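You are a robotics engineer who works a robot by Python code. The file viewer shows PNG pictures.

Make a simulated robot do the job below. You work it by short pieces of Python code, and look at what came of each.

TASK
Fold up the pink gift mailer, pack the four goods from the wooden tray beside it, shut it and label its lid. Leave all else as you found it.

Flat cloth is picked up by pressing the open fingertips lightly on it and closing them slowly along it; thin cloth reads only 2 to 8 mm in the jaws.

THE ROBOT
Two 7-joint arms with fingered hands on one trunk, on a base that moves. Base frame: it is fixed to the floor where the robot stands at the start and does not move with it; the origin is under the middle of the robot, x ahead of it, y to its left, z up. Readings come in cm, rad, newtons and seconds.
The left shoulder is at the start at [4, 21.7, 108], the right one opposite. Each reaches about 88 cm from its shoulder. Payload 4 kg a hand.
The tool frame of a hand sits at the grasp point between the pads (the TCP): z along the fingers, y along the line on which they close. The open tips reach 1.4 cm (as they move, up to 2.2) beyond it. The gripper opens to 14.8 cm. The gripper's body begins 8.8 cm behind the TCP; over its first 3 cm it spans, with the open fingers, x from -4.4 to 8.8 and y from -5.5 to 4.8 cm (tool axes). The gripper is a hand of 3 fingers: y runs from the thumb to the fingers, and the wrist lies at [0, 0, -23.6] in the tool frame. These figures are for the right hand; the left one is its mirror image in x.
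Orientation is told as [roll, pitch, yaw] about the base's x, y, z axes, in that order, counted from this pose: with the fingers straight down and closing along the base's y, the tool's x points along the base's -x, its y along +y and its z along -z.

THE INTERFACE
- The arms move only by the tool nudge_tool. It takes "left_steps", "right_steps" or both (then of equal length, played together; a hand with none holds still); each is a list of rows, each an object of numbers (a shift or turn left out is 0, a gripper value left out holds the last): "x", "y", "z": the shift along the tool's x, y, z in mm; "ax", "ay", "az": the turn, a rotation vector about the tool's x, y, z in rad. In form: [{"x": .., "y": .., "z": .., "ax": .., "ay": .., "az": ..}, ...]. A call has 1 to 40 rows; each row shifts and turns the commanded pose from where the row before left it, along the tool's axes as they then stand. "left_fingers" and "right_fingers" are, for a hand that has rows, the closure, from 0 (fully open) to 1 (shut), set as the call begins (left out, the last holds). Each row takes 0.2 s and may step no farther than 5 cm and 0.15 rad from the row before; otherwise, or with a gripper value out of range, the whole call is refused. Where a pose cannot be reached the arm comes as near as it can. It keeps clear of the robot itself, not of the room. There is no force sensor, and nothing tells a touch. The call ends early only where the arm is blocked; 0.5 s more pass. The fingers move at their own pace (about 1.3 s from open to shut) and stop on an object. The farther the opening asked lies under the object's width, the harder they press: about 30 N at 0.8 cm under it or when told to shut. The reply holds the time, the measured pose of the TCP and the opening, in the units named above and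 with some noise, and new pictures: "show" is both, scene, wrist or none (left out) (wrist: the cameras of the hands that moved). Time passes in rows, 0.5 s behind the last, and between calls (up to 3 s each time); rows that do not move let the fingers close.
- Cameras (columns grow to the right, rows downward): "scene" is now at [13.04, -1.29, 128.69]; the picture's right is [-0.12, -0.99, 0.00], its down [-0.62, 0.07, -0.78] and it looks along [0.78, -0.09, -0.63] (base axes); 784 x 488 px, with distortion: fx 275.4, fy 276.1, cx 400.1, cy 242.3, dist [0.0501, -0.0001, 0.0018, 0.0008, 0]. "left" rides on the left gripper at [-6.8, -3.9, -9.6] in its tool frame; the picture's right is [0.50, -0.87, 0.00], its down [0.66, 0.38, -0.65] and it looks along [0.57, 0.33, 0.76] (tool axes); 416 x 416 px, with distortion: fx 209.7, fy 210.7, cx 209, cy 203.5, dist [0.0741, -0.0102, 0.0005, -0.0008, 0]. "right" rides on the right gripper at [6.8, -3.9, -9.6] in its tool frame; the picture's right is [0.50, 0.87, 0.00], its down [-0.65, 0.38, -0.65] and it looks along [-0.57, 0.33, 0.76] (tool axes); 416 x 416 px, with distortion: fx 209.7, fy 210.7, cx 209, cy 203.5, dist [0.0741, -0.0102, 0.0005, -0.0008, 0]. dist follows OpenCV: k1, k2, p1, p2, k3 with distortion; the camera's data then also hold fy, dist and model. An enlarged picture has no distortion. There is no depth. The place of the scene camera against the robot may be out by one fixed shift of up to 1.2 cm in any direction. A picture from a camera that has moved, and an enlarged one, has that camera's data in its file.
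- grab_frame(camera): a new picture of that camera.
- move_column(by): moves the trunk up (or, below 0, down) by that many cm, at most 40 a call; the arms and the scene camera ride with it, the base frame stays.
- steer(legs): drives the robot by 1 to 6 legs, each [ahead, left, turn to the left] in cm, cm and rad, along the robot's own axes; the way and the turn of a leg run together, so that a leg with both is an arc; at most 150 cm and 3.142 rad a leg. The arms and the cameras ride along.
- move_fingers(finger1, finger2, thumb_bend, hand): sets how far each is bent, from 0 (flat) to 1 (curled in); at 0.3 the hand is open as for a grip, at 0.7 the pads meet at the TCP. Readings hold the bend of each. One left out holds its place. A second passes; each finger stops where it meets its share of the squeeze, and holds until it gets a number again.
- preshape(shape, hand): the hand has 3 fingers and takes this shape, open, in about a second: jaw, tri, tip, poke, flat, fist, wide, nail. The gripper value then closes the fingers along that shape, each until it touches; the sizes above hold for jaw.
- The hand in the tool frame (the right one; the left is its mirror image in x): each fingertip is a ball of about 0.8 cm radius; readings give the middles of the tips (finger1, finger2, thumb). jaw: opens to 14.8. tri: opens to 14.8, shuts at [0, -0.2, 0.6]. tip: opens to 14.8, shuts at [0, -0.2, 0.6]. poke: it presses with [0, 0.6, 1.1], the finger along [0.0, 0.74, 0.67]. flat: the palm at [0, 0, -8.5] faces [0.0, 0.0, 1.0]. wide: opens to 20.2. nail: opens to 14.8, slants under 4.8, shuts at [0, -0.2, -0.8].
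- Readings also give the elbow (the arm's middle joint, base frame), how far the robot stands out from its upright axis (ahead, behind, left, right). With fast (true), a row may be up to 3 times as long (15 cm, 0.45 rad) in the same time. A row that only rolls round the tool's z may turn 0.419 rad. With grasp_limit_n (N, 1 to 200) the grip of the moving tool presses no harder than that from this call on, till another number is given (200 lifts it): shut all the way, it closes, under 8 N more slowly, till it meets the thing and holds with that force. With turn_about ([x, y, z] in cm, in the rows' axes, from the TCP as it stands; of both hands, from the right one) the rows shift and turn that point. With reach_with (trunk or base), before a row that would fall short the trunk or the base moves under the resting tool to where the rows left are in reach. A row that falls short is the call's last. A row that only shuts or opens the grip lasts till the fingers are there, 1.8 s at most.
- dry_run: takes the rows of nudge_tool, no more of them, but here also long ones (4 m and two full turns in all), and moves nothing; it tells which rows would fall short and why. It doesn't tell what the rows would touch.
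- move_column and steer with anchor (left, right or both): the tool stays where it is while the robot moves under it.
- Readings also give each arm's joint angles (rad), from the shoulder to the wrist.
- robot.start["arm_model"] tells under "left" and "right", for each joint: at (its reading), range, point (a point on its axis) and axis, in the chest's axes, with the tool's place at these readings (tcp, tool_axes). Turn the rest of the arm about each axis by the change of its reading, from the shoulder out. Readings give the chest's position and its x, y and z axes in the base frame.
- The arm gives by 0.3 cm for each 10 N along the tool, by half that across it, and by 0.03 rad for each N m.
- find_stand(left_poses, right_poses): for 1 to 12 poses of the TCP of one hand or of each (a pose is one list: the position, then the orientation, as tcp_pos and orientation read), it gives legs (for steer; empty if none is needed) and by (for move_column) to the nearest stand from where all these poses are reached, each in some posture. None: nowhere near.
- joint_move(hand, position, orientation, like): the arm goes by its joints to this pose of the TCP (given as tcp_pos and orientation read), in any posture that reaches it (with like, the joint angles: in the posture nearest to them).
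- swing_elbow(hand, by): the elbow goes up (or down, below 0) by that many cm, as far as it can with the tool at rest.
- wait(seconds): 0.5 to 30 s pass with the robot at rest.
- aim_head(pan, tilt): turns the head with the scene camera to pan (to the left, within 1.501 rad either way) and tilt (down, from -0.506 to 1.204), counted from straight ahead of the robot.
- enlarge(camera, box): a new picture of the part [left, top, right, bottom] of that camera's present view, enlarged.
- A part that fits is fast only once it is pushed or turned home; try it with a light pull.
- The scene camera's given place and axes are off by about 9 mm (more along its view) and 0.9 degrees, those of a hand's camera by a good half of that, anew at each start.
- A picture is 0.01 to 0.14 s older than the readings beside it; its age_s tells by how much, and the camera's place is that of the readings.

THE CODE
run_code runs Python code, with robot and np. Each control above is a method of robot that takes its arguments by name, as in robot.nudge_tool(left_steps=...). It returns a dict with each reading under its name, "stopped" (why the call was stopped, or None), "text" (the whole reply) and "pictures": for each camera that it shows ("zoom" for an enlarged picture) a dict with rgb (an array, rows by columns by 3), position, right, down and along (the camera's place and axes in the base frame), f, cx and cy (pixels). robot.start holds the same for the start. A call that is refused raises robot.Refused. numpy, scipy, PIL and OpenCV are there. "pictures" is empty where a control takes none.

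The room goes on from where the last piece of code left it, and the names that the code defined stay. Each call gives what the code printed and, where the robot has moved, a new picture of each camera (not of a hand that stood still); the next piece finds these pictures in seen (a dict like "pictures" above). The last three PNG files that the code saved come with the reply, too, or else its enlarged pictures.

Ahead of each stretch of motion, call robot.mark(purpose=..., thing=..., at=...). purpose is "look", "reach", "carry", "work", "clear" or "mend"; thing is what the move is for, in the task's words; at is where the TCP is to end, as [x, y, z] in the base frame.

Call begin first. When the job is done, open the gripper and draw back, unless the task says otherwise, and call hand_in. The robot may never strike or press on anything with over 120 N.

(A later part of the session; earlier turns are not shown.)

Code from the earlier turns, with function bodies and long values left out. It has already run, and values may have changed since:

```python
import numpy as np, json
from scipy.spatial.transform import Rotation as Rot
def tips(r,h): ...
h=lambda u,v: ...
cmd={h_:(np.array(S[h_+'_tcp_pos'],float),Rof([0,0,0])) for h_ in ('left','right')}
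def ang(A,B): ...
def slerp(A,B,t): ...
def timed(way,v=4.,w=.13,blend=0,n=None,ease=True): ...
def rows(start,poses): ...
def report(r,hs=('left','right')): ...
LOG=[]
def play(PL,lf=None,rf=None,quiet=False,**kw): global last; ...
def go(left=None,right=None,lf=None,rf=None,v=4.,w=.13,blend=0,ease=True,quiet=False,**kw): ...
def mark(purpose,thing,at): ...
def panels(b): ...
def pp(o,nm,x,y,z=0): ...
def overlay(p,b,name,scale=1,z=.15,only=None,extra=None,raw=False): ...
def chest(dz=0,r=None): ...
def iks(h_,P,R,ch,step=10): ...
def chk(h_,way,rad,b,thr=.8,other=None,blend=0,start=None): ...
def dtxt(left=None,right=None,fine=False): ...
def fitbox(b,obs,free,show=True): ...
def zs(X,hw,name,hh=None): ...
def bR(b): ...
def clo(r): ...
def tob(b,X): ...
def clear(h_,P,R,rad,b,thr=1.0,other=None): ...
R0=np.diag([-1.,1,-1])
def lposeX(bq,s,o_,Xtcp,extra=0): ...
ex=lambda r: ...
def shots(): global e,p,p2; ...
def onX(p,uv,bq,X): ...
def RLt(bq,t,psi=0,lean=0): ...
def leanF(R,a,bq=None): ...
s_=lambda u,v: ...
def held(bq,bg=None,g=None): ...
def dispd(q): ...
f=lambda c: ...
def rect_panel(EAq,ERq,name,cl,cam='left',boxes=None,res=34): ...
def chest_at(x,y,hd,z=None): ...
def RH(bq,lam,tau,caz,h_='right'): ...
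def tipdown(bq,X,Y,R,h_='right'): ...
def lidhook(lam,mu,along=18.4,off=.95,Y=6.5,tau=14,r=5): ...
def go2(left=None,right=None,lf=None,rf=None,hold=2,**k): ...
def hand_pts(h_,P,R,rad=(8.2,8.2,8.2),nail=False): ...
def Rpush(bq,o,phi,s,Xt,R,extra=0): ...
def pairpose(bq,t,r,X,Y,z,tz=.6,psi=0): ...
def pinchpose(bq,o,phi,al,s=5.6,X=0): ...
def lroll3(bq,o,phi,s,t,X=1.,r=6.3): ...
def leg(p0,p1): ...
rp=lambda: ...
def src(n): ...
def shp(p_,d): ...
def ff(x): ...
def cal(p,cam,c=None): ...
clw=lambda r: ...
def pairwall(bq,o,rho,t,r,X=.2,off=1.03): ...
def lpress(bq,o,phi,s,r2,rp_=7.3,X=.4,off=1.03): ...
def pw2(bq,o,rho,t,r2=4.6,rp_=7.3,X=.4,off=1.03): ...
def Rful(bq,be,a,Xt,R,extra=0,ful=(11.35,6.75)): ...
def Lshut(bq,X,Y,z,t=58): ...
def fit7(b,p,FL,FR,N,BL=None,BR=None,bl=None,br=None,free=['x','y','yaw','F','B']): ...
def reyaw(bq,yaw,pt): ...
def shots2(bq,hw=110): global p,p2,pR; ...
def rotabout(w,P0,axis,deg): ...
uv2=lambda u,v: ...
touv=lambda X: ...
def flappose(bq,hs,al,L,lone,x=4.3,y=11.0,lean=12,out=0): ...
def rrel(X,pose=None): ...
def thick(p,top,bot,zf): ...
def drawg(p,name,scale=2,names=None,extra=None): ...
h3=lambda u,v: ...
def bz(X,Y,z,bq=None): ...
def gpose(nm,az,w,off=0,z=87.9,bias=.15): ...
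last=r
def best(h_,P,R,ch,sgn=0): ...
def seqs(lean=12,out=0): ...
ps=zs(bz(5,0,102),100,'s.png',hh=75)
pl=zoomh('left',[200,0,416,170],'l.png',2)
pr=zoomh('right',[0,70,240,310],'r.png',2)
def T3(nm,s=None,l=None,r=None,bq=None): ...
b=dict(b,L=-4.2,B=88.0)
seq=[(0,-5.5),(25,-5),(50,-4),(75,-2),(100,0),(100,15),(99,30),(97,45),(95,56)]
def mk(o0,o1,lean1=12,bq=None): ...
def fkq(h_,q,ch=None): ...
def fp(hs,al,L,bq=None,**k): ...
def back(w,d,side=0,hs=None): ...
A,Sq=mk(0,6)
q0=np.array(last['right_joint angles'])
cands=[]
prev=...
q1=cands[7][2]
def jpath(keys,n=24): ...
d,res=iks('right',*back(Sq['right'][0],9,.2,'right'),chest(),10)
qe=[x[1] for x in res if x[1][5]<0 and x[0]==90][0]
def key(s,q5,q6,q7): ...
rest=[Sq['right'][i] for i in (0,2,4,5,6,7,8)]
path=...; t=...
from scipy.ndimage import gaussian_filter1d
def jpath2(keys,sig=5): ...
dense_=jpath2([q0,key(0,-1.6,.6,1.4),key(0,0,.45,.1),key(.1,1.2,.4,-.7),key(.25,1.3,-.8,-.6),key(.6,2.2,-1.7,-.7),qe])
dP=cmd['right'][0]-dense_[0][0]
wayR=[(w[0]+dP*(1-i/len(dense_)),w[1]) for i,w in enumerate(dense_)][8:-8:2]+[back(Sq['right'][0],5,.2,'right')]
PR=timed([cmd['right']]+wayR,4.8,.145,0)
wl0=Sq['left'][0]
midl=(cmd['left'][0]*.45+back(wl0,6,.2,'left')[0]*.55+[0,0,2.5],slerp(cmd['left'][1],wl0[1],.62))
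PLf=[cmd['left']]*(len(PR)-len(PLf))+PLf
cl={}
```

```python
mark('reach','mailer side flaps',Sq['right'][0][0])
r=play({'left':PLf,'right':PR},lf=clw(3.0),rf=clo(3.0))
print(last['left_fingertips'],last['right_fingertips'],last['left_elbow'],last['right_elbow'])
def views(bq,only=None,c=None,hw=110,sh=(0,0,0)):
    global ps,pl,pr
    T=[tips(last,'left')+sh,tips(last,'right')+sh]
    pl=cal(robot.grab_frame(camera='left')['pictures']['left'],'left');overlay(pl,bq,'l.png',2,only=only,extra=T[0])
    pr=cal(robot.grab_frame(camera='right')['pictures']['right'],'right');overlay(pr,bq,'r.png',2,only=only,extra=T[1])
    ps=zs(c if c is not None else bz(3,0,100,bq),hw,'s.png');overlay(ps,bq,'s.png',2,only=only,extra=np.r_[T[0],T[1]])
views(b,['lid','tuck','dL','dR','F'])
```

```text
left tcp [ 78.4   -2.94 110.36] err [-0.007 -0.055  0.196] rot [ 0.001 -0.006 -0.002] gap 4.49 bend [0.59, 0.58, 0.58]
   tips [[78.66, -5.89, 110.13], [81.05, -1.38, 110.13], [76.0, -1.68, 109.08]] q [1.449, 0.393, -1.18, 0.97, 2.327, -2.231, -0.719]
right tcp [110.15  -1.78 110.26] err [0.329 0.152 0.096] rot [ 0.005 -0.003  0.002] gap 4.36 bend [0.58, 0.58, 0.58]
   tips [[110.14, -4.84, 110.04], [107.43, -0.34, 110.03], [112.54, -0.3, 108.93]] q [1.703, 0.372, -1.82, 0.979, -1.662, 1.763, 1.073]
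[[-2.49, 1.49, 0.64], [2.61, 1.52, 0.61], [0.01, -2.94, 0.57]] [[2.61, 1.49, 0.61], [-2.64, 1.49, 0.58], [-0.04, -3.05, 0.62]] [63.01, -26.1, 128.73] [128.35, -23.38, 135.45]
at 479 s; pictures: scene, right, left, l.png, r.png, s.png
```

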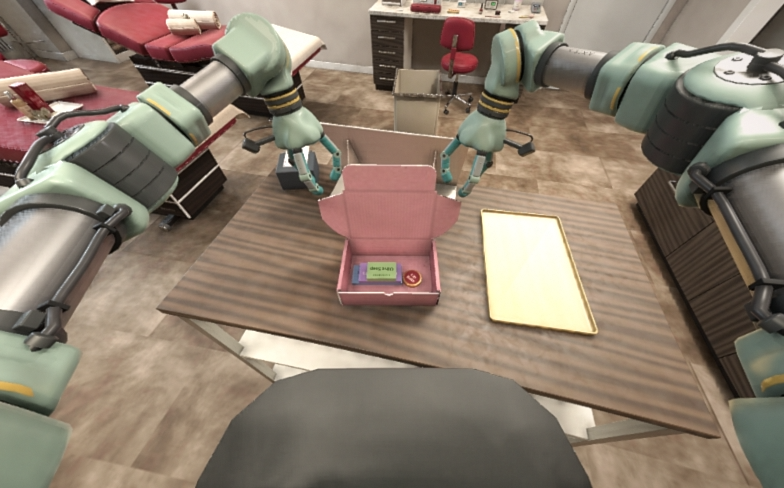

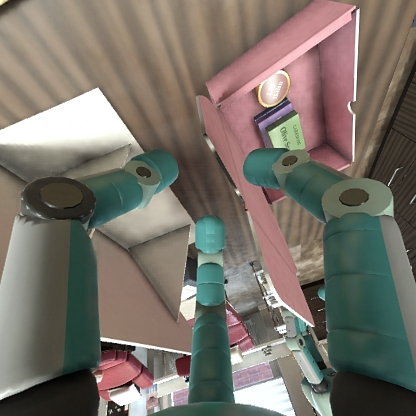

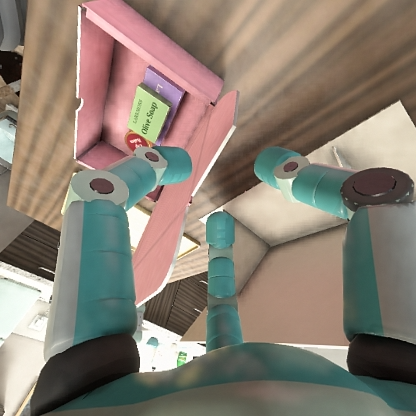

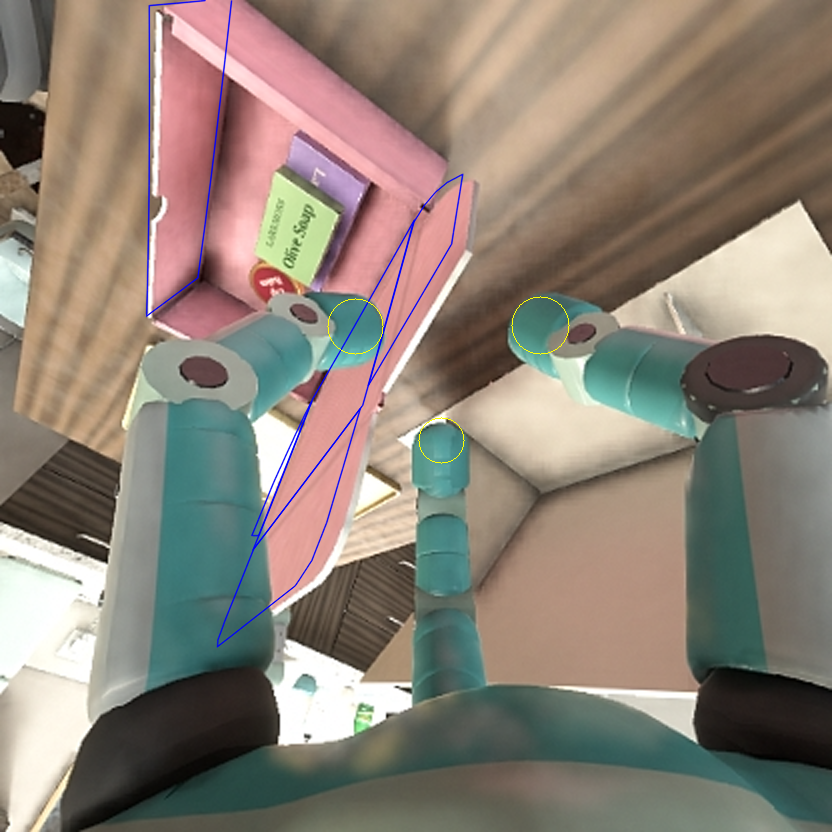

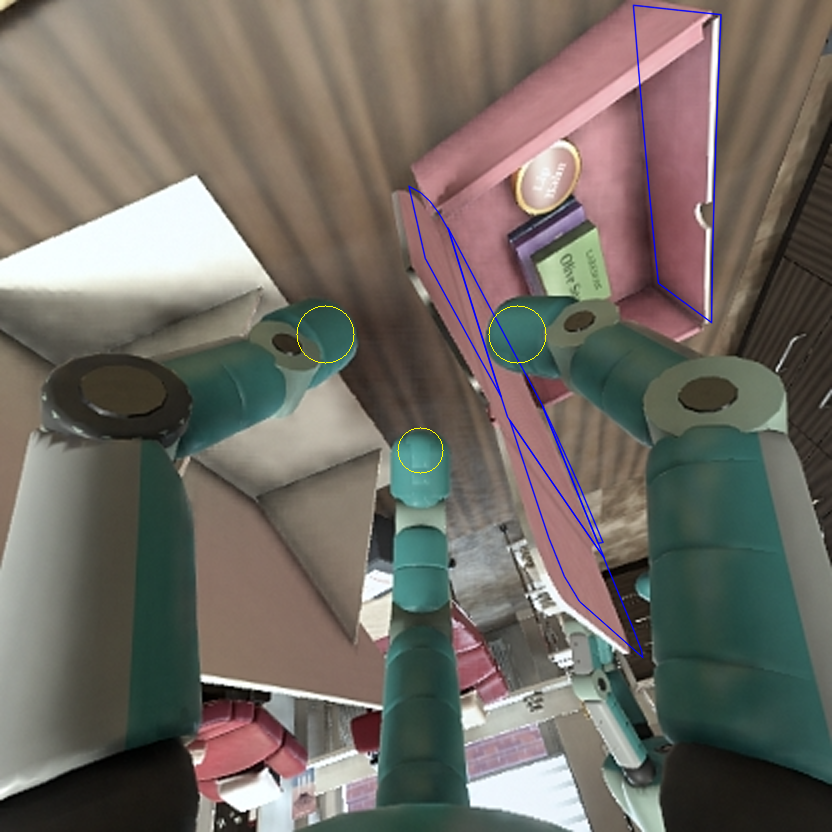

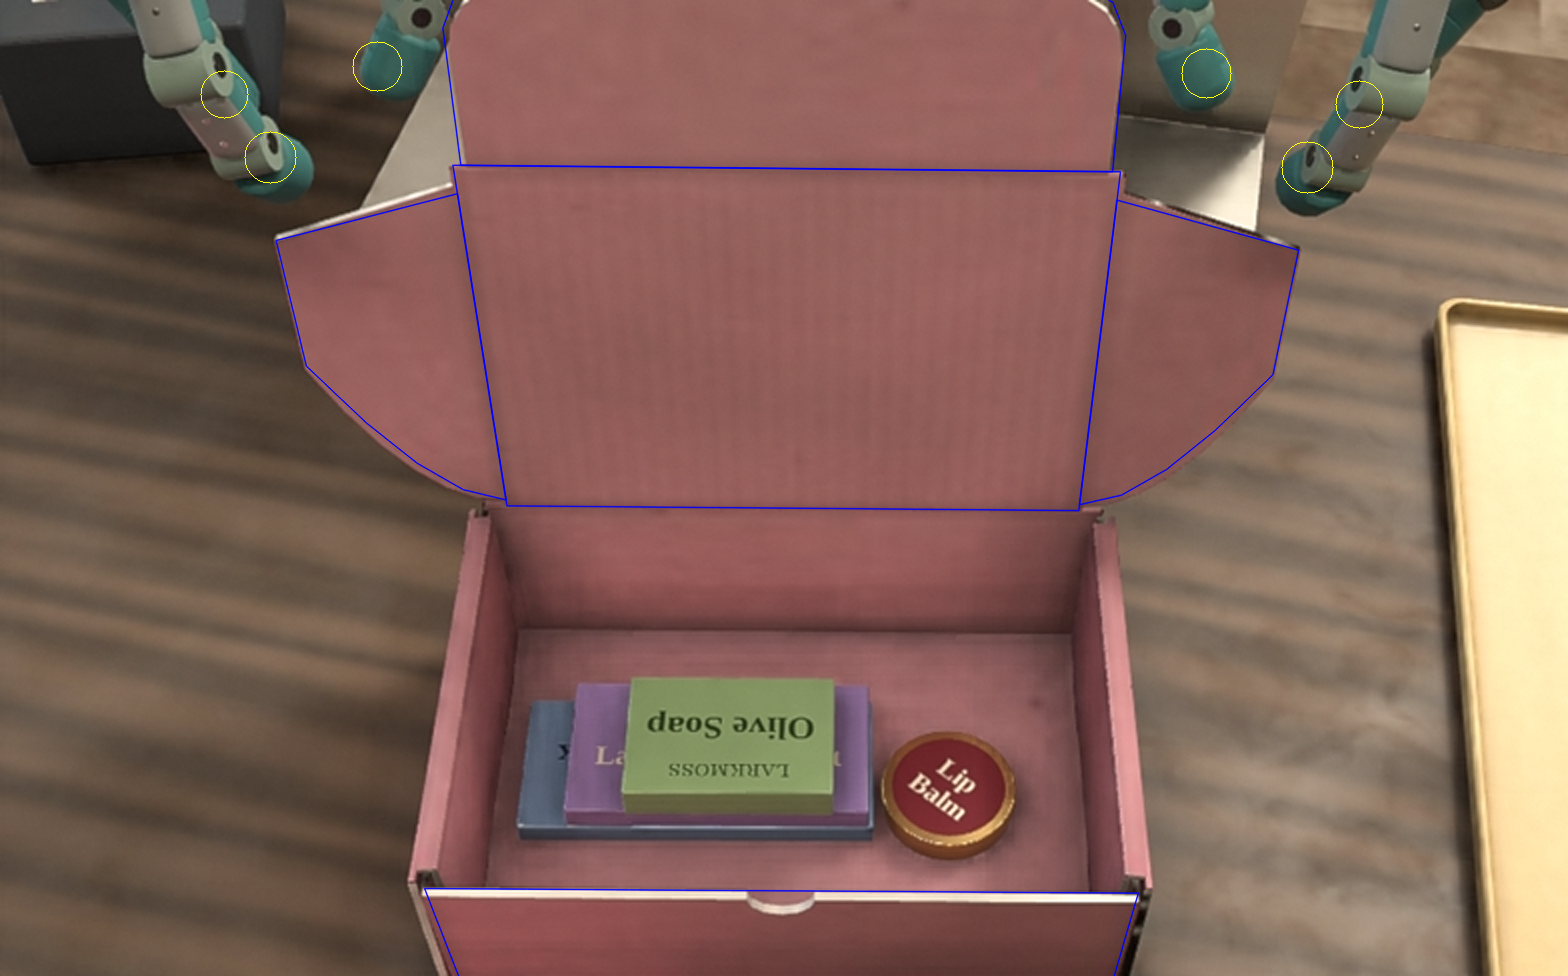

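```python
def finesq(hs,o1,lean1=12,n=36,bq=None,oprof=None,seq_=None):
    s=np.array(seq_ or seq,float);t=np.linspace(0,len(s)-1,n);k=np.arange(len(s))
    outs=np.interp(t,*(oprof or ([0,4,6,8],[0,o1*.5,o1,o1])));le=np.interp(t,[0,4,8],[12,12,lean1])
    return [fp(hs,np.interp(x,k,s[:,0]),np.interp(x,k,s[:,1]),bq=bq,out=o_,lean=l_)[0] for x,o_,l_ in zip(t,outs,le)]
def dr(**k):
    t=robot.dry_run(**{h_+'_steps':rows(cmd[h_],v) for h_,v in k.items()})['text'];return ' | '.join(l for l in t.split('\n') if 'fingertips' not in l)[:200]
print('L',dr(left=finesq('left',6)))
for o1 in (-15,-6,0,6,15,25,35):
    print(o1,dr(right=finesq('right',o1)))
print('coarse',dr(right=[Sq['right'][i] for i in (0,4,6,8)]))
```

```text
L every row is in reach
-15 right hand would fall short: row 19, 20, 21, 22, 23, 24, 25, 26, 27, 28, 29, 30, 31, 32, 33, 34, 35, 36 (row 19: joint 5, 7 at its end (1 is at the shoulder); short by 0.5 cm and 0.052 rad; another po
-6 right hand would fall short: row 19, 20, 21, 22, 23, 24, 25, 26, 27, 28, 29, 30, 31, 32, 33, 34, 35, 36 (row 19: joint 5, 7 at its end (1 is at the shoulder); short by 0.5 cm and 0.052 rad; another po
0 right hand would fall short: row 19, 20, 21, 22, 23, 24, 25, 26, 27, 28, 29, 30, 31, 32, 33, 34, 35, 36 (row 19: joint 5, 7 at its end (1 is at the shoulder); short by 0.7 cm and 0.07 rad; another pos
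6 right hand would fall short: row 19, 20, 21, 22, 23, 24, 25, 26, 27, 28, 29, 30, 31, 32, 33, 34, 35, 36 (row 19: joint 5, 7 at its end (1 is at the shoulder); short by 0.7 cm and 0.07 rad; another pos
15 right hand would fall short: row 19, 20, 21, 22, 23, 24, 25, 26, 27, 28, 29, 30, 31, 32, 33, 34, 35, 36 (row 19: joint 5, 7 at its end (1 is at the shoulder); short by 0.5 cm and 0.052 rad; another po
25 right hand would fall short: row 19, 20, 21, 22, 23, 24, 25, 27, 28, 29, 30, 31, 32, 34, 36 (row 19: joint 5, 7 at its end (1 is at the shoulder); short by 0.3 cm and 0.035 rad; another posture of the
35 right hand would fall short: row 20, 22, 30, 32, 36 (row 20: joint 5, 7 at its end (1 is at the shoulder); short by 0.5 cm and 0.035 rad; another posture of the arm reaches the last pose; with reach_w
coarse right hand would fall short: row 2, 3, 4 (row 2: joint 5, 7 at its end (1 is at the shoulder); short by 0.4 cm and 0.052 rad; another posture of the arm reaches the last pose; with reach_with the robo
at 479 s; pictures: scene
```

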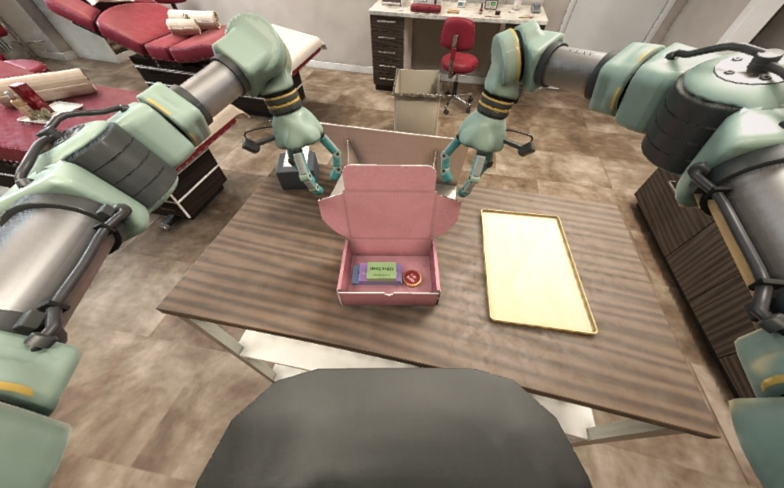

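```python
for le,ou in [(12,0),(-10,20),(-20,25),(-20,32),(-30,30),(-35,35),(0,35),(12,40)]:
    w,bb=flappose(b,'right',97,55,1,x=4.4,y=11.0,lean=le,out=ou);bb=dict(bb,dL=97)
    c=clear('right',*w,(.9,)*3,bb,1.0);c.pop('dR',0);print(le,ou,c)
    for dz in (0,-10):
        d,res=iks('right',*w,chest(dz),10);print('     ',dz,round(d),[(x[0],*np.round(x[1][4:],1).tolist()) for x in res if x[1][5]>0 and x[0]>=70][::2])
```

```text
12 0 {'F': ('f0m', 0.87), 'oR': ('f0m', 0.92)}
      0 35 [(70, 2.0, 2.2, 1.4), (90, 2.0, 2.4, 1.6), (110, 2.1, 2.5, 1.9), (130, 2.4, 2.4, 2.3)]
      -10 29 [(70, 1.8, 2.7, 1.0), (90, 1.9, 2.8, 1.3), (110, 2.2, 2.7, 1.7), (130, 2.5, 2.5, 2.3)]
-10 20 {}
      0 33 [(100, 2.9, 1.3, 2.1), (120, 2.8, 1.3, 2.5)]
      -10 29 []
-20 25 {'tuck': ('f1p', 0.46)}
      0 35 []
      -10 31 [(70, -2.8, 1.5, 1.5), (90, -2.8, 1.2, 1.9), (110, -2.9, 1.0, 2.3)]
-20 32 {'tuck': ('f1p', 0.8)}
      0 36 [(70, -2.8, 1.0, 1.4), (130, 2.7, 0.7, 3.0)]
      -10 32 [(70, -2.7, 1.3, 1.4), (90, -2.7, 1.0, 1.8)]
-30 30 {'lid': ('f1p', 0.69), 'tuck': ('f1p', -0.4)}
      0 38 [(70, -2.6, 1.2, 1.3), (90, -2.5, 0.9, 1.7), (110, -2.7, 0.6, 2.2)]
      -10 35 [(70, -2.5, 1.4, 1.4), (90, -2.4, 1.0, 1.7), (110, -2.4, 0.7, 2.1), (130, -2.8, 0.4, 2.8)]
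-35 35 {'lid': ('f1p', 0.26), 'tuck': ('f1p', -0.57)}
      0 40 [(70, -2.3, 1.1, 1.2), (90, -2.2, 0.7, 1.5), (110, -2.4, 0.4, 2.0)]
      -10 37 [(70, -2.2, 1.3, 1.3), (90, -2.1, 0.9, 1.6), (110, -2.1, 0.5, 1.9), (130, -2.6, 0.2, 2.7)]
0 35 {}
      0 36 [(90, 2.7, 0.8, 2.1), (110, 2.4, 0.9, 2.5), (130, 2.2, 1.2, 2.8)]
      -10 30 [(100, 2.8, 1.0, 2.2), (120, 2.5, 1.1, 2.6)]
12 40 {'oR': ('f0m', 0.77), 'sR': ('f0m', 0.77)}
      0 38 [(70, 2.8, 0.5, 1.7), (90, 2.3, 0.6, 2.3), (110, 2.0, 0.9, 2.6), (130, 1.9, 1.2, 2.8)]
      -10 31 [(80, 2.8, 0.8, 1.8), (100, 2.4, 0.9, 2.3), (120, 2.2, 1.1, 2.6)]
at 479 s; pictures: none, as the robot has not moved
```

```python
q0=np.array(last['right_joint angles']);pre=back(Sq['right'][0],8,.2,'right')
d,res=iks('right',*pre,chest(),10)
for q6m,q5m in [(.9,-1.66),(.6,-1.66),(.9,-1.2),(.35,-1.66)]:
  for sw in (70,90):
    qe=[x[1] for x in res if x[1][5]<0 and x[0]==sw][0];qm=q0.copy();qm[5]=q6m;qm[4]=q5m
    Pa=fkq('right',qm)[0];dev=0;cl={};zmin=999
    for s in np.linspace(0,1,31):
        Pp,Rr,J=fkq('right',qm+(qe-qm)*s);u=np.clip((Pp-Pa)@(pre[0]-Pa)/((pre[0]-Pa)@(pre[0]-Pa)),0,1);dev=max(dev,np.linalg.norm(Pp-Pa-u*(pre[0]-Pa)));zmin=min(zmin,Pp[2])
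        for k,v in clear('right',Pp,Rr,(3,)*3,b,7,other=(*cmd['left'],(3,)*3)).items(): cl[k]=min(cl.get(k,9),v[1])
    c1={}
    for s in np.linspace(0,1,15):
        for k,v in clear('right',*fkq('right',q0+(qm-q0)*s)[:2],(3,)*3,b,7).items(): c1[k]=min(c1.get(k,9),v[1])
    print(q6m,q5m,sw,tob(b,Pa).round(0),'dev',round(dev),'zmin',round(zmin-pre[0][2],1),cl,'| first',c1)
```

```text
0.9 -1.66 70 [ 26. -13.  29.] dev 23 zmin -0.5 {'easel': -0.65, 'tuck': 3.29, 'dR': 5.63, 'lid': 5.23} | first {'lid': 3.08, 'tuck': 2.67, 'dR': 3.07, 'easel': -1.81}
0.9 -1.66 90 [ 26. -13.  29.] dev 22 zmin -0.6 {'easel': -0.65, 'tuck': 3.3, 'dR': 5.65, 'lid': 5.23} | first {'lid': 3.08, 'tuck': 2.67, 'dR': 3.07, 'easel': -1.81}
0.6 -1.66 70 [ 30. -11.  34.] dev 20 zmin -0.6 {'easel': 0.1, 'tuck': 3.29, 'dR': 5.66, 'lid': 5.23} | first {'lid': 3.08, 'tuck': 2.67, 'dR': 3.18, 'easel': -1.7}
0.6 -1.66 90 [ 30. -11.  34.] dev 18 zmin -0.7 {'easel': 0.48, 'dR': 5.67, 'lid': 5.23, 'tuck': 3.3} | first {'lid': 3.08, 'tuck': 2.67, 'dR': 3.18, 'easel': -1.7}
0.9 -1.2 70 [22. -7. 30.] dev 24 zmin -0.5 {'tuck': 3.29, 'easel': -0.66, 'lid': 5.23, 'dR': 5.61} | first {'lid': 2.58, 'tuck': 1.79, 'dR': 2.96, 'easel': 0.58}
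0.9 -1.2 90 [22. -7. 30.] dev 23 zmin -0.6 {'tuck': 3.3, 'easel': -0.62, 'dR': 5.61, 'lid': 5.23} | first {'lid': 2.58, 'tuck': 1.79, 'dR': 2.96, 'easel': 0.58}
0.35 -1.66 70 [ 32. -10.  38.] dev 19 zmin -0.6 {'easel': 0.72, 'tuck': 3.29, 'dR': 5.68, 'lid': 5.23} | first {'lid': 3.08, 'tuck': 2.67, 'dR': 3.11, 'easel': -1.44}
0.35 -1.66 90 [ 32. -10.  38.] dev 18 zmin -0.7 {'easel': 1.07, 'dR': 5.69, 'lid': 5.23, 'tuck': 3.3} | first {'lid': 3.08, 'tuck': 2.67, 'dR': 3.11, 'easel': -1.44}
at 479 s; pictures: none, as the robot has not moved
```

```python
def simj(qa,qb,other=True):
    Pa,Pb=fkq('right',qa)[0],fkq('right',qb)[0];dev=0;cl={};zmin=999
    for s in np.linspace(0,1,21):
        Pp,Rr,J=fkq('right',qa+(qb-qa)*s);u=np.clip((Pp-Pa)@(Pb-Pa)/((Pb-Pa)@(Pb-Pa)),0,1);dev=max(dev,np.linalg.norm(Pp-Pa-u*(Pb-Pa)));zmin=min(zmin,Pp[2])
        for k,v in clear('right',Pp,Rr,(3,)*3,b,9,other=(*cmd['left'],(3,)*3)).items():
            if k in('easel','tuck','hand'): cl[k]=min(cl.get(k,9),v[1])
    return round(dev),round(zmin-min(Pa[2],Pb[2]),1),cl
out=[]
for up_ in (5,9):
  for bk in (4,9):
    Wm=(cmd['right'][0]+[0,0,up_]-bR(b)@[bk,0,0],cmd['right'][1]);d,rs=iks('right',*Wm,chest(),10)
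    qm=[x[1] for x in rs if x[1][5]>0 and x[0]==100][0].copy();qm[5]=.45
    We=(pre[0]+[0,0,2]-bR(b)@[3,0,0],pre[1]);d,rs=iks('right',*We,chest(),10);qe=[x[1] for x in rs if x[1][5]<0 and x[0]==90][0]
    print(up_,bk,qm.round(2),tob(b,fkq('right',qm)[0]).round(0),'1st',simj(q0,qm),'2nd',simj(qm,qe));out.append((qm,qe,We))
```

```text
5 4 [ 1.78  0.47 -1.76  1.21 -1.69  0.45  1.21] [27. -8. 42.] 1st (5, np.float64(0.0), {'tuck': 2.67, 'easel': 0.1}) 2nd (17, np.float64(-0.4), {'easel': 2.78, 'tuck': 2.92})
5 9 [ 1.81  0.58 -1.77  1.5  -1.66  0.45  1.41] [19. -5. 42.] 1st (5, np.float64(0.0), {'tuck': 2.67, 'easel': 2.23}) 2nd (21, np.float64(-0.4), {'easel': 2.98, 'tuck': 2.92})
9 4 [ 1.84  0.45 -1.76  1.17 -1.69  0.45  1.16] [28. -8. 48.] 1st (5, np.float64(0.0), {'tuck': 2.67, 'easel': 0.96}) 2nd (16, np.float64(-0.2), {'easel': 3.44, 'tuck': 2.92})
9 9 [ 1.88  0.56 -1.77  1.46 -1.64  0.45  1.37] [20. -5. 47.] 1st (5, np.float64(0.0), {'tuck': 2.67, 'easel': 2.8}) 2nd (20, np.float64(-0.2), {'easel': 3.65, 'tuck': 2.92})
at 479 s; pictures: none, as the robot has not moved
```

```python
qm,qe,We=out[2];qk=q0+(qm-q0)*.8;qk[5]=1.5
dn=jpath2([q0,qk,qm],4);dP=cmd['right'][0]-dn[0][0]
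wayR=[(w[0]+dP*(1-i/len(dn)),w[1]) for i,w in enumerate(dn)][12:-10:3]
print(chk('right',wayR,(3,)*3,b,6),dtxt(right=wayR,fine=True))
mark('mend','mailer side flaps',We[0])
r=go(right=wayR,v=4.8,w=.145)
qa=np.array(last['right_joint angles'])
We=(pre[0]+[0,0,4]-bR(b)@[2,1,0],pre[1]);d,rs=iks('right',*We,chest(),10)
for sw in (80,90,100):
    qe=[x[1] for x in rs if x[1][5]<0 and x[0]==sw][0];print(sw,qe.round(2),simj(qa,qe))
```

```text
{'lid': ('f1t', 3.53, 0, [109.8, -1.5, 110.9]), 'tuck': ('f1t', 2.9, 0, [109.8, -1.5, 110.9]), 'dR': ('f0t', 3.82, 0, [109.8, -1.5, 110.9]), 'easel': ('f2t', 4.81, 9, [108.2, 3.8, 117.7])} every row is in reach
right tcp [101.59  15.24 133.97] err [ 0.045  0.087 -0.107] rot [-0.001 -0.001  0.003] gap 4.36 bend [0.58, 0.58, 0.58]
   tips [[101.97, 14.98, 130.94], [98.83, 14.47, 135.11], [102.95, 17.68, 135.34]] q [1.684, 0.469, -1.41, 1.204, -1.979, 0.684, 1.08]
80 [ 1.63  0.43 -1.38  1.04  2.53 -2.2  -0.64] (17, np.float64(-0.3), {'easel': 4.54, 'tuck': 4.63})
90 [ 1.71  0.44 -1.57  1.04  2.58 -2.05 -0.75] (17, np.float64(-0.3), {'easel': 4.39, 'tuck': 4.63})
100 [ 1.79  0.43 -1.76  1.04  2.66 -1.92 -0.86] (16, np.float64(-0.4), {'easel': 4.3, 'tuck': 4.63})
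at 483 s; pictures: scene, right
```

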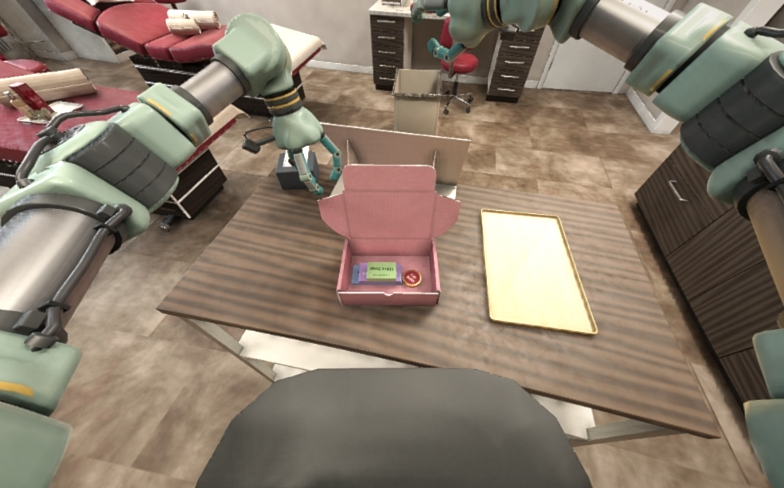

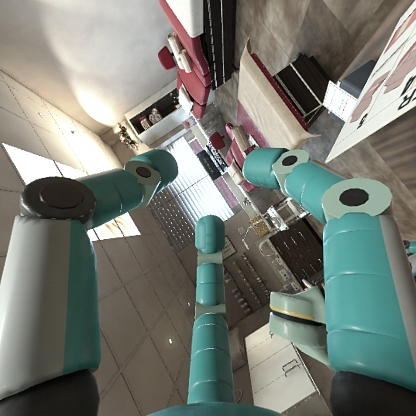

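```python
qe=[x[1] for x in rs if x[1][5]<0 and x[0]==80][0]
rpy=Rot.from_matrix(We[1]@R0.T).as_euler('xyz')
keepL=cmd['left']
try:
    r=robot.joint_move(hand='right',position=[float(x) for x in We[0]],orientation=[float(x) for x in rpy],like=[float(x) for x in qe])
    last=r;cmd['right']=We;report(r);print(r['stopped'],r['right_elbow'])
    print('R',dr(right=[pre]+finesq('right',6)));print('L',dr(left=finesq('left',6)))
except robot.Refused as e: print('refused',e)
```

```text
left tcp [ 78.56  -2.86 110.29] err [0.153 0.025 0.126] rot [ 0.001 -0.006 -0.   ] gap 4.49 bend [0.59, 0.58, 0.58]
   tips [[78.83, -5.81, 110.06], [81.21, -1.3, 110.06], [76.16, -1.61, 109.01]] q [1.45, 0.393, -1.178, 0.967, 2.33, -2.234, -0.719]
right tcp [111.5   -3.59 116.95] err [ 0.007 -0.091 -0.124] rot [ 0.002 -0.    -0.001] gap 4.36 bend [0.58, 0.58, 0.58]
   tips [[111.48, -6.65, 116.74], [108.78, -2.14, 116.73], [113.89, -2.12, 115.61]] q [1.655, 0.443, -1.415, 1.079, 2.545, -2.164, -0.637]
None [131.08, -24.3, 135.01]
R every row is in reach
L every row is in reach
at 489 s; pictures: scene, right
```

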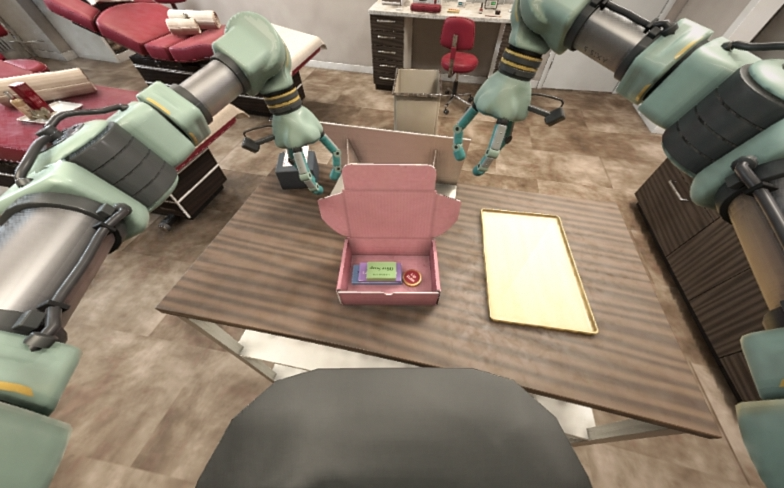

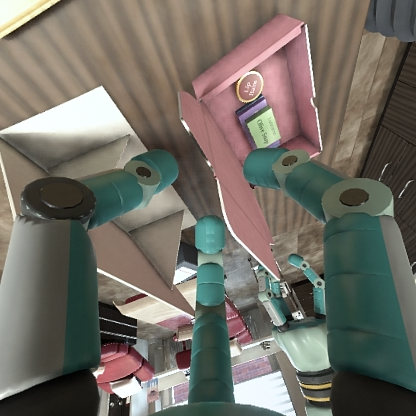

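```python
ob=[(pl,'dL',6.15,-12.1,h(468,252),.1),(pl,'dL',6.15,-6.6,h(472,183),.1),(pl,'lid',14.88,10.55,h(381,405),.1),(pl,'F',7.1,-11.4,h(160,12),0),(pl,'F',7.1,11.4,h(152,318),0),
    (pr,'dR',6.15,12.1,h(413,268),.1),(pr,'dR',6.15,6.6,h(400,192),.1),(pr,'lid',14.88,-10.55,h(494,419),.1),(pr,'F',7.1,11.4,h(716,16),0),(pr,'F',7.1,-11.4,h(709,320),0),
    (ps,'dL',6.15,-12.1,h(277,238),.15),(ps,'dR',6.15,12.1,h(1299,247),.15),(ps,'F',7.1,-11.4,h(424,891),0),(ps,'F',7.1,11.4,h(1141,896),0),(ps,'lid',14.88,10.55,h(453,168),.15),(ps,'lid',14.88,-10.55,h(1124,175),.15)]
b1=fitbox(b,ob,['x','y','yaw','L','F'])
b2=fitbox(b,ob,['x','y','z','yaw','L','F','B'])
print(b['x'],b['y'],b['yaw'])
```

```text
{'x': 94.45, 'y': -12.73, 'yaw': 91.68, 'L': -4.25, 'F': 86.03} res [-4.4  0.8 -1.5 -1.5 -5.5  2.2 -4.2 -2.3 -2.3 -0.9  1.8 -1.1  0.7 -1.   2.6  0.6  1.1 -0.3  0.3  1.4  0.1 -4.8 -0.1 -4.1  0.5 -3.1 -1.6 -2.9  0.8 -4.9 -1.9
 -4.9]
{'x': 94.45, 'y': -13.04, 'z': 85.96, 'yaw': 91.67, 'L': -0.04, 'F': 88.73, 'B': 84.07} res [-1.8 -0.8  0.8 -2.1 -2.8 -0.4 -1.9 -2.6 -1.  -1.9 -0.9 -2.7 -1.7 -1.6 -0.2 -2.1 -1.4 -0.4 -1.2  0.4  1.6 -2.  -1.5 -1.3  1.2 -1.  -2.4 -0.8  1.9 -1.7 -2.8
 -1.6]
94.435520029601 -13.02384792988034 91.73702531241375
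at 489 s; pictures: none, as the robot has not moved
```

```python
b3=fitbox(b,ob[:10],['x','y','yaw','L'])
b4=fitbox(b,ob[:10],['x','y','z','yaw','L','F'])
for bq in (b3,b4):
    o=panels(bq);print([tob(b,pp(o,nm,4,s*11.3,0)).round(2).tolist() for nm,s in(('dL',-1),('dR',1))])
print([tob(b,fp(hs,0,-5.5)[0][0]).round(2).tolist() for hs in('left','right')])
```

```text
{'x': 94.41, 'y': -12.6, 'yaw': 91.61, 'L': -4.56} res [-1.5  2.3  0.6 -0.5 -2.9  3.3 -2.3 -1.5 -1.4 -0.6 -0.3  0.7 -0.7  0.4  0.4  1.8 -0.6  1.5 -0.8  2.1]
{'x': 94.41, 'y': -12.68, 'z': 86.11, 'yaw': 91.6, 'L': -5.03, 'F': 86.8} res [-0.8  0.9  0.6 -1.6 -1.7  1.7 -1.4 -1.9 -0.9 -1.3 -1.  -0.8 -0.7 -0.8 -0.8  0.1 -1.6  1.1 -1.4  1.4]
[[9.68, 14.55, 18.52], [9.62, -14.55, 18.52]]
[[9.69, 14.55, 18.32], [9.62, -14.55, 18.32]]
[[9.78, 14.67, 19.04], [9.78, -14.67, 19.04]]
at 489 s; pictures: none, as the robot has not moved
```

```python
b=dict(b4,z=86.2,y=-12.66,L=-4.85,F=86.4);BOX=b
W0={hs:fp(hs,0,b['L'])[0] for hs in('left','right')}
mark('reach','mailer side flaps',W0['right'][0])
wR=[back(W0['right'],5,.1,'right'),W0['right']];wL=[back(W0['left'],3,.1,'left'),W0['left']]
print(chk('right',wR,(3,)*3,b,2,blend=2),chk('left',wL,(3,)*3,b,2,blend=1))
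r=go(left=wL,right=wR,v=2.5,blend=1.5)
views(b,['lid','tuck','dL','dR','F'])
```

```text
{'lid': ('f1t', 1.37, 12, [108.8, -2.6, 105.3]), 'dR': ('f1t', 0.85, 12, [108.8, -2.6, 105.3]), 'tuck': ('f1m', 1.71, 12, [108.8, -2.6, 105.3])} {'lid': ('f1t', 1.37, 5, [79.5, -3.4, 105.3]), 'dL': ('f1t', 0.85, 5, [79.5, -3.4, 105.3]), 'tuck': ('f1m', 1.71, 5, [79.5, -3.4, 105.3])}
left tcp [ 79.61  -3.4  105.36] err [0.143 0.024 0.098] rot [ 0.002 -0.005 -0.   ] gap 4.49 bend [0.59, 0.58, 0.58]
   tips [[79.87, -6.35, 105.09], [82.26, -1.84, 105.15], [77.21, -2.13, 104.1]] q [1.349, 0.398, -1.155, 1.038, 2.199, -2.126, -0.756]
right tcp [108.81  -2.59 105.21] err [ 0.005  0.013 -0.052] rot [-0.004 -0.005  0.   ] gap 4.36 bend [0.58, 0.58, 0.58]
   tips [[108.78, -5.65, 104.99], [106.1, -1.14, 104.98], [111.21, -1.12, 103.89]] q [1.431, 0.382, -1.361, 1.051, 2.257, -1.962, -0.775]
at 492 s; pictures: scene, right, left, l.png, r.png, s.png
```

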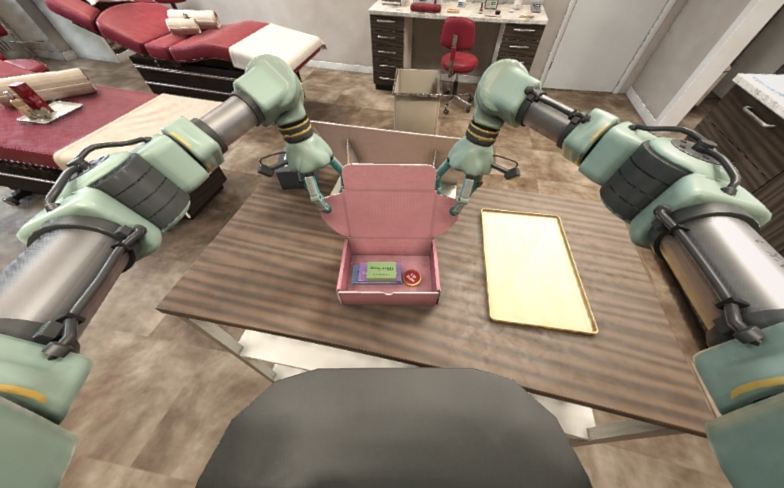

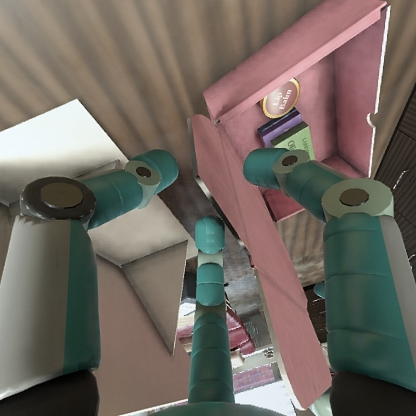

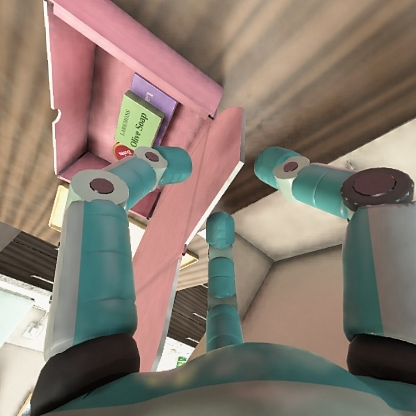

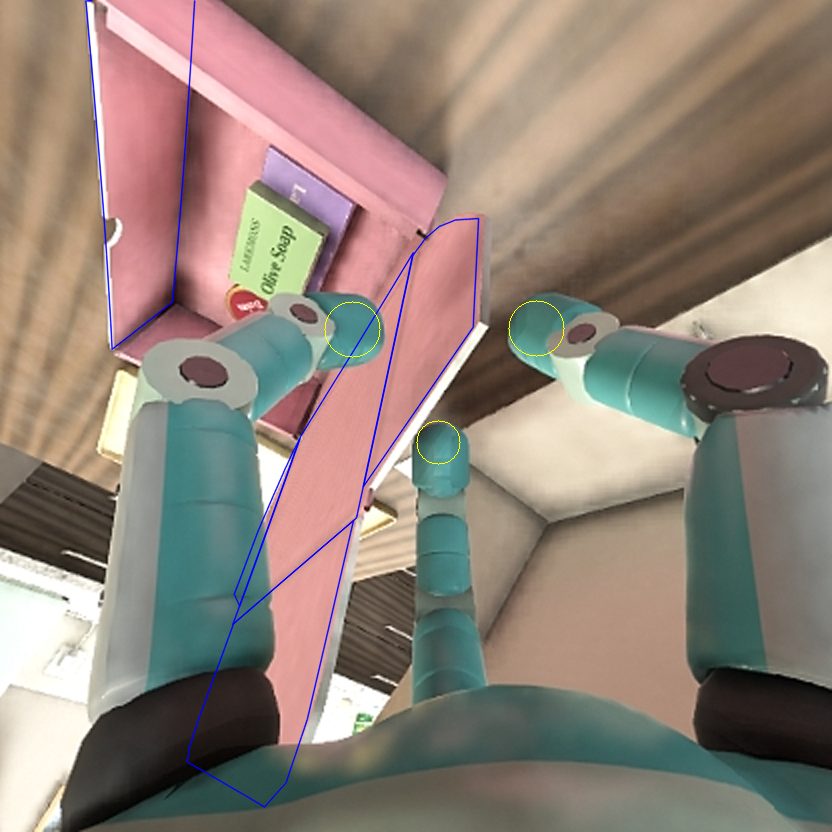

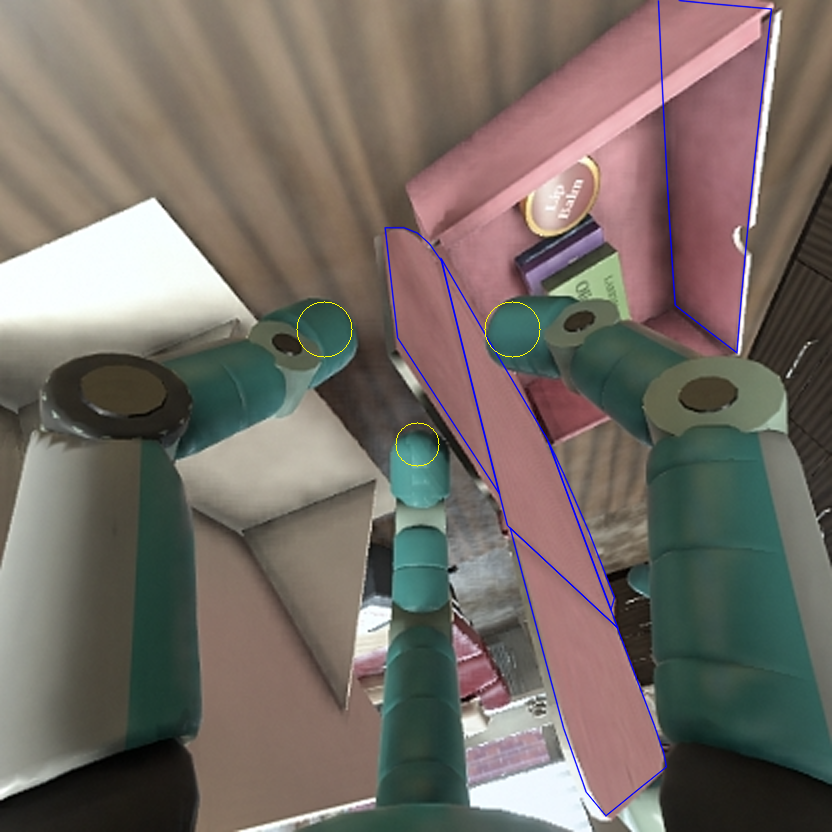

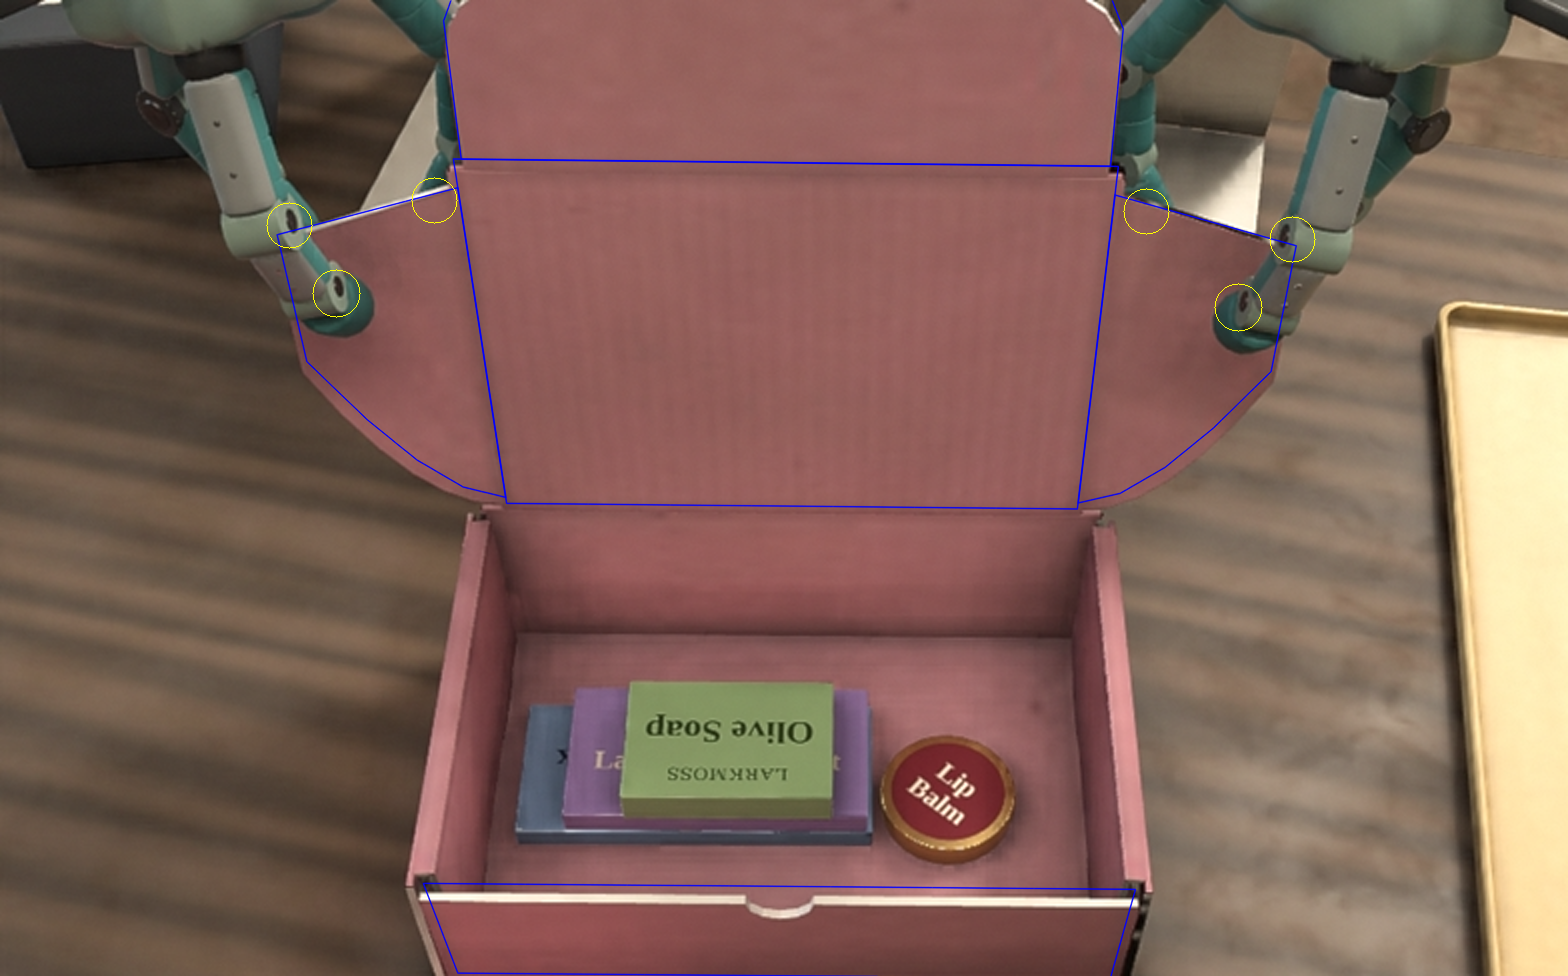

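```python
mark('work','mailer side flaps',fp('right',100,0)[0][0])
r=play({'left':[cmd['left']],'right':[cmd['right']]},lf=1.0,rf=1.0,grasp_limit_n=200)
print(last['left_fingertips'],last['right_fingertips'])
def seg(pts,n,bq=None):
    pts=np.array(pts,float);t=np.linspace(0,len(pts)-1,n+1)[1:];k=np.arange(len(pts))
    return {hs:[fp(hs,np.interp(x,k,pts[:,0]),np.interp(x,k,pts[:,1]),bq=bq,out=np.interp(x,k,pts[:,2]))[0] for x in t] for hs in('left','right')}
r=play(seg([(0,b['L'],0),(52,-4,1)],8))
print(last['left_fingertips'],last['right_fingertips'])
views(dict(b,dL=52,dR=52,L=-4),['lid','tuck','dL','dR','F'])
```

```text
left tcp [ 79.53  -3.38 105.19] err [ 0.063  0.044 -0.072] rot [ 0.002 -0.005 -0.002] gap 0.16 bend [0.69, 0.71, 0.7]
   tips [[79.64, -4.52, 104.87], [80.17, -3.12, 104.77], [79.07, -3.17, 104.51]] q [1.347, 0.398, -1.155, 1.037, 2.197, -2.124, -0.757]
right tcp [108.78  -2.59 105.17] err [-0.025  0.013 -0.092] rot [-0.004 -0.005  0.002] gap 0.0 bend [0.69, 0.71, 0.7]
   tips [[108.64, -3.66, 104.77], [108.14, -2.36, 104.82], [109.1, -2.46, 104.6]] q [1.429, 0.382, -1.361, 1.051, 2.257, -1.96, -0.775]
[[-0.96, 0.54, 0.46], [0.53, 0.33, 0.52], [-0.03, -0.66, 0.54]] [[0.84, 0.56, 0.55], [-0.53, 0.33, 0.44], [0.05, -0.47, 0.47]]
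left tcp [ 80.76  -6.91 105.64] err [-0.146 -0.01   0.008] rot [0.008 0.002 0.002] gap 0.23 bend [0.7, 0.71, 0.7]
   tips [[81.54, -7.56, 105.23], [80.86, -6.36, 105.26], [80.25, -7.17, 105.01]] q [1.4, 0.553, -1.354, 1.497, 2.044, -1.862, 0.325]
right tcp [107.62  -6.08 105.63] err [ 0.058  0.074 -0.002] rot [ 0.003 -0.004 -0.001] gap 0.0 bend [0.69, 0.71, 0.7]
   tips [[106.84, -6.81, 105.1], [107.52, -5.47, 105.27], [107.97, -6.27, 105.1]] q [1.501, 0.51, -1.527, 1.494, 2.061, -1.712, 0.332]
[[-0.91, 0.38, 0.47], [0.46, 0.25, 0.42], [-0.03, -0.66, 0.54]] [[0.96, 0.39, 0.6], [-0.54, 0.25, 0.4], [0.05, -0.47, 0.47]]
at 497 s; pictures: scene, right, left, l.png, r.png, s.png
```

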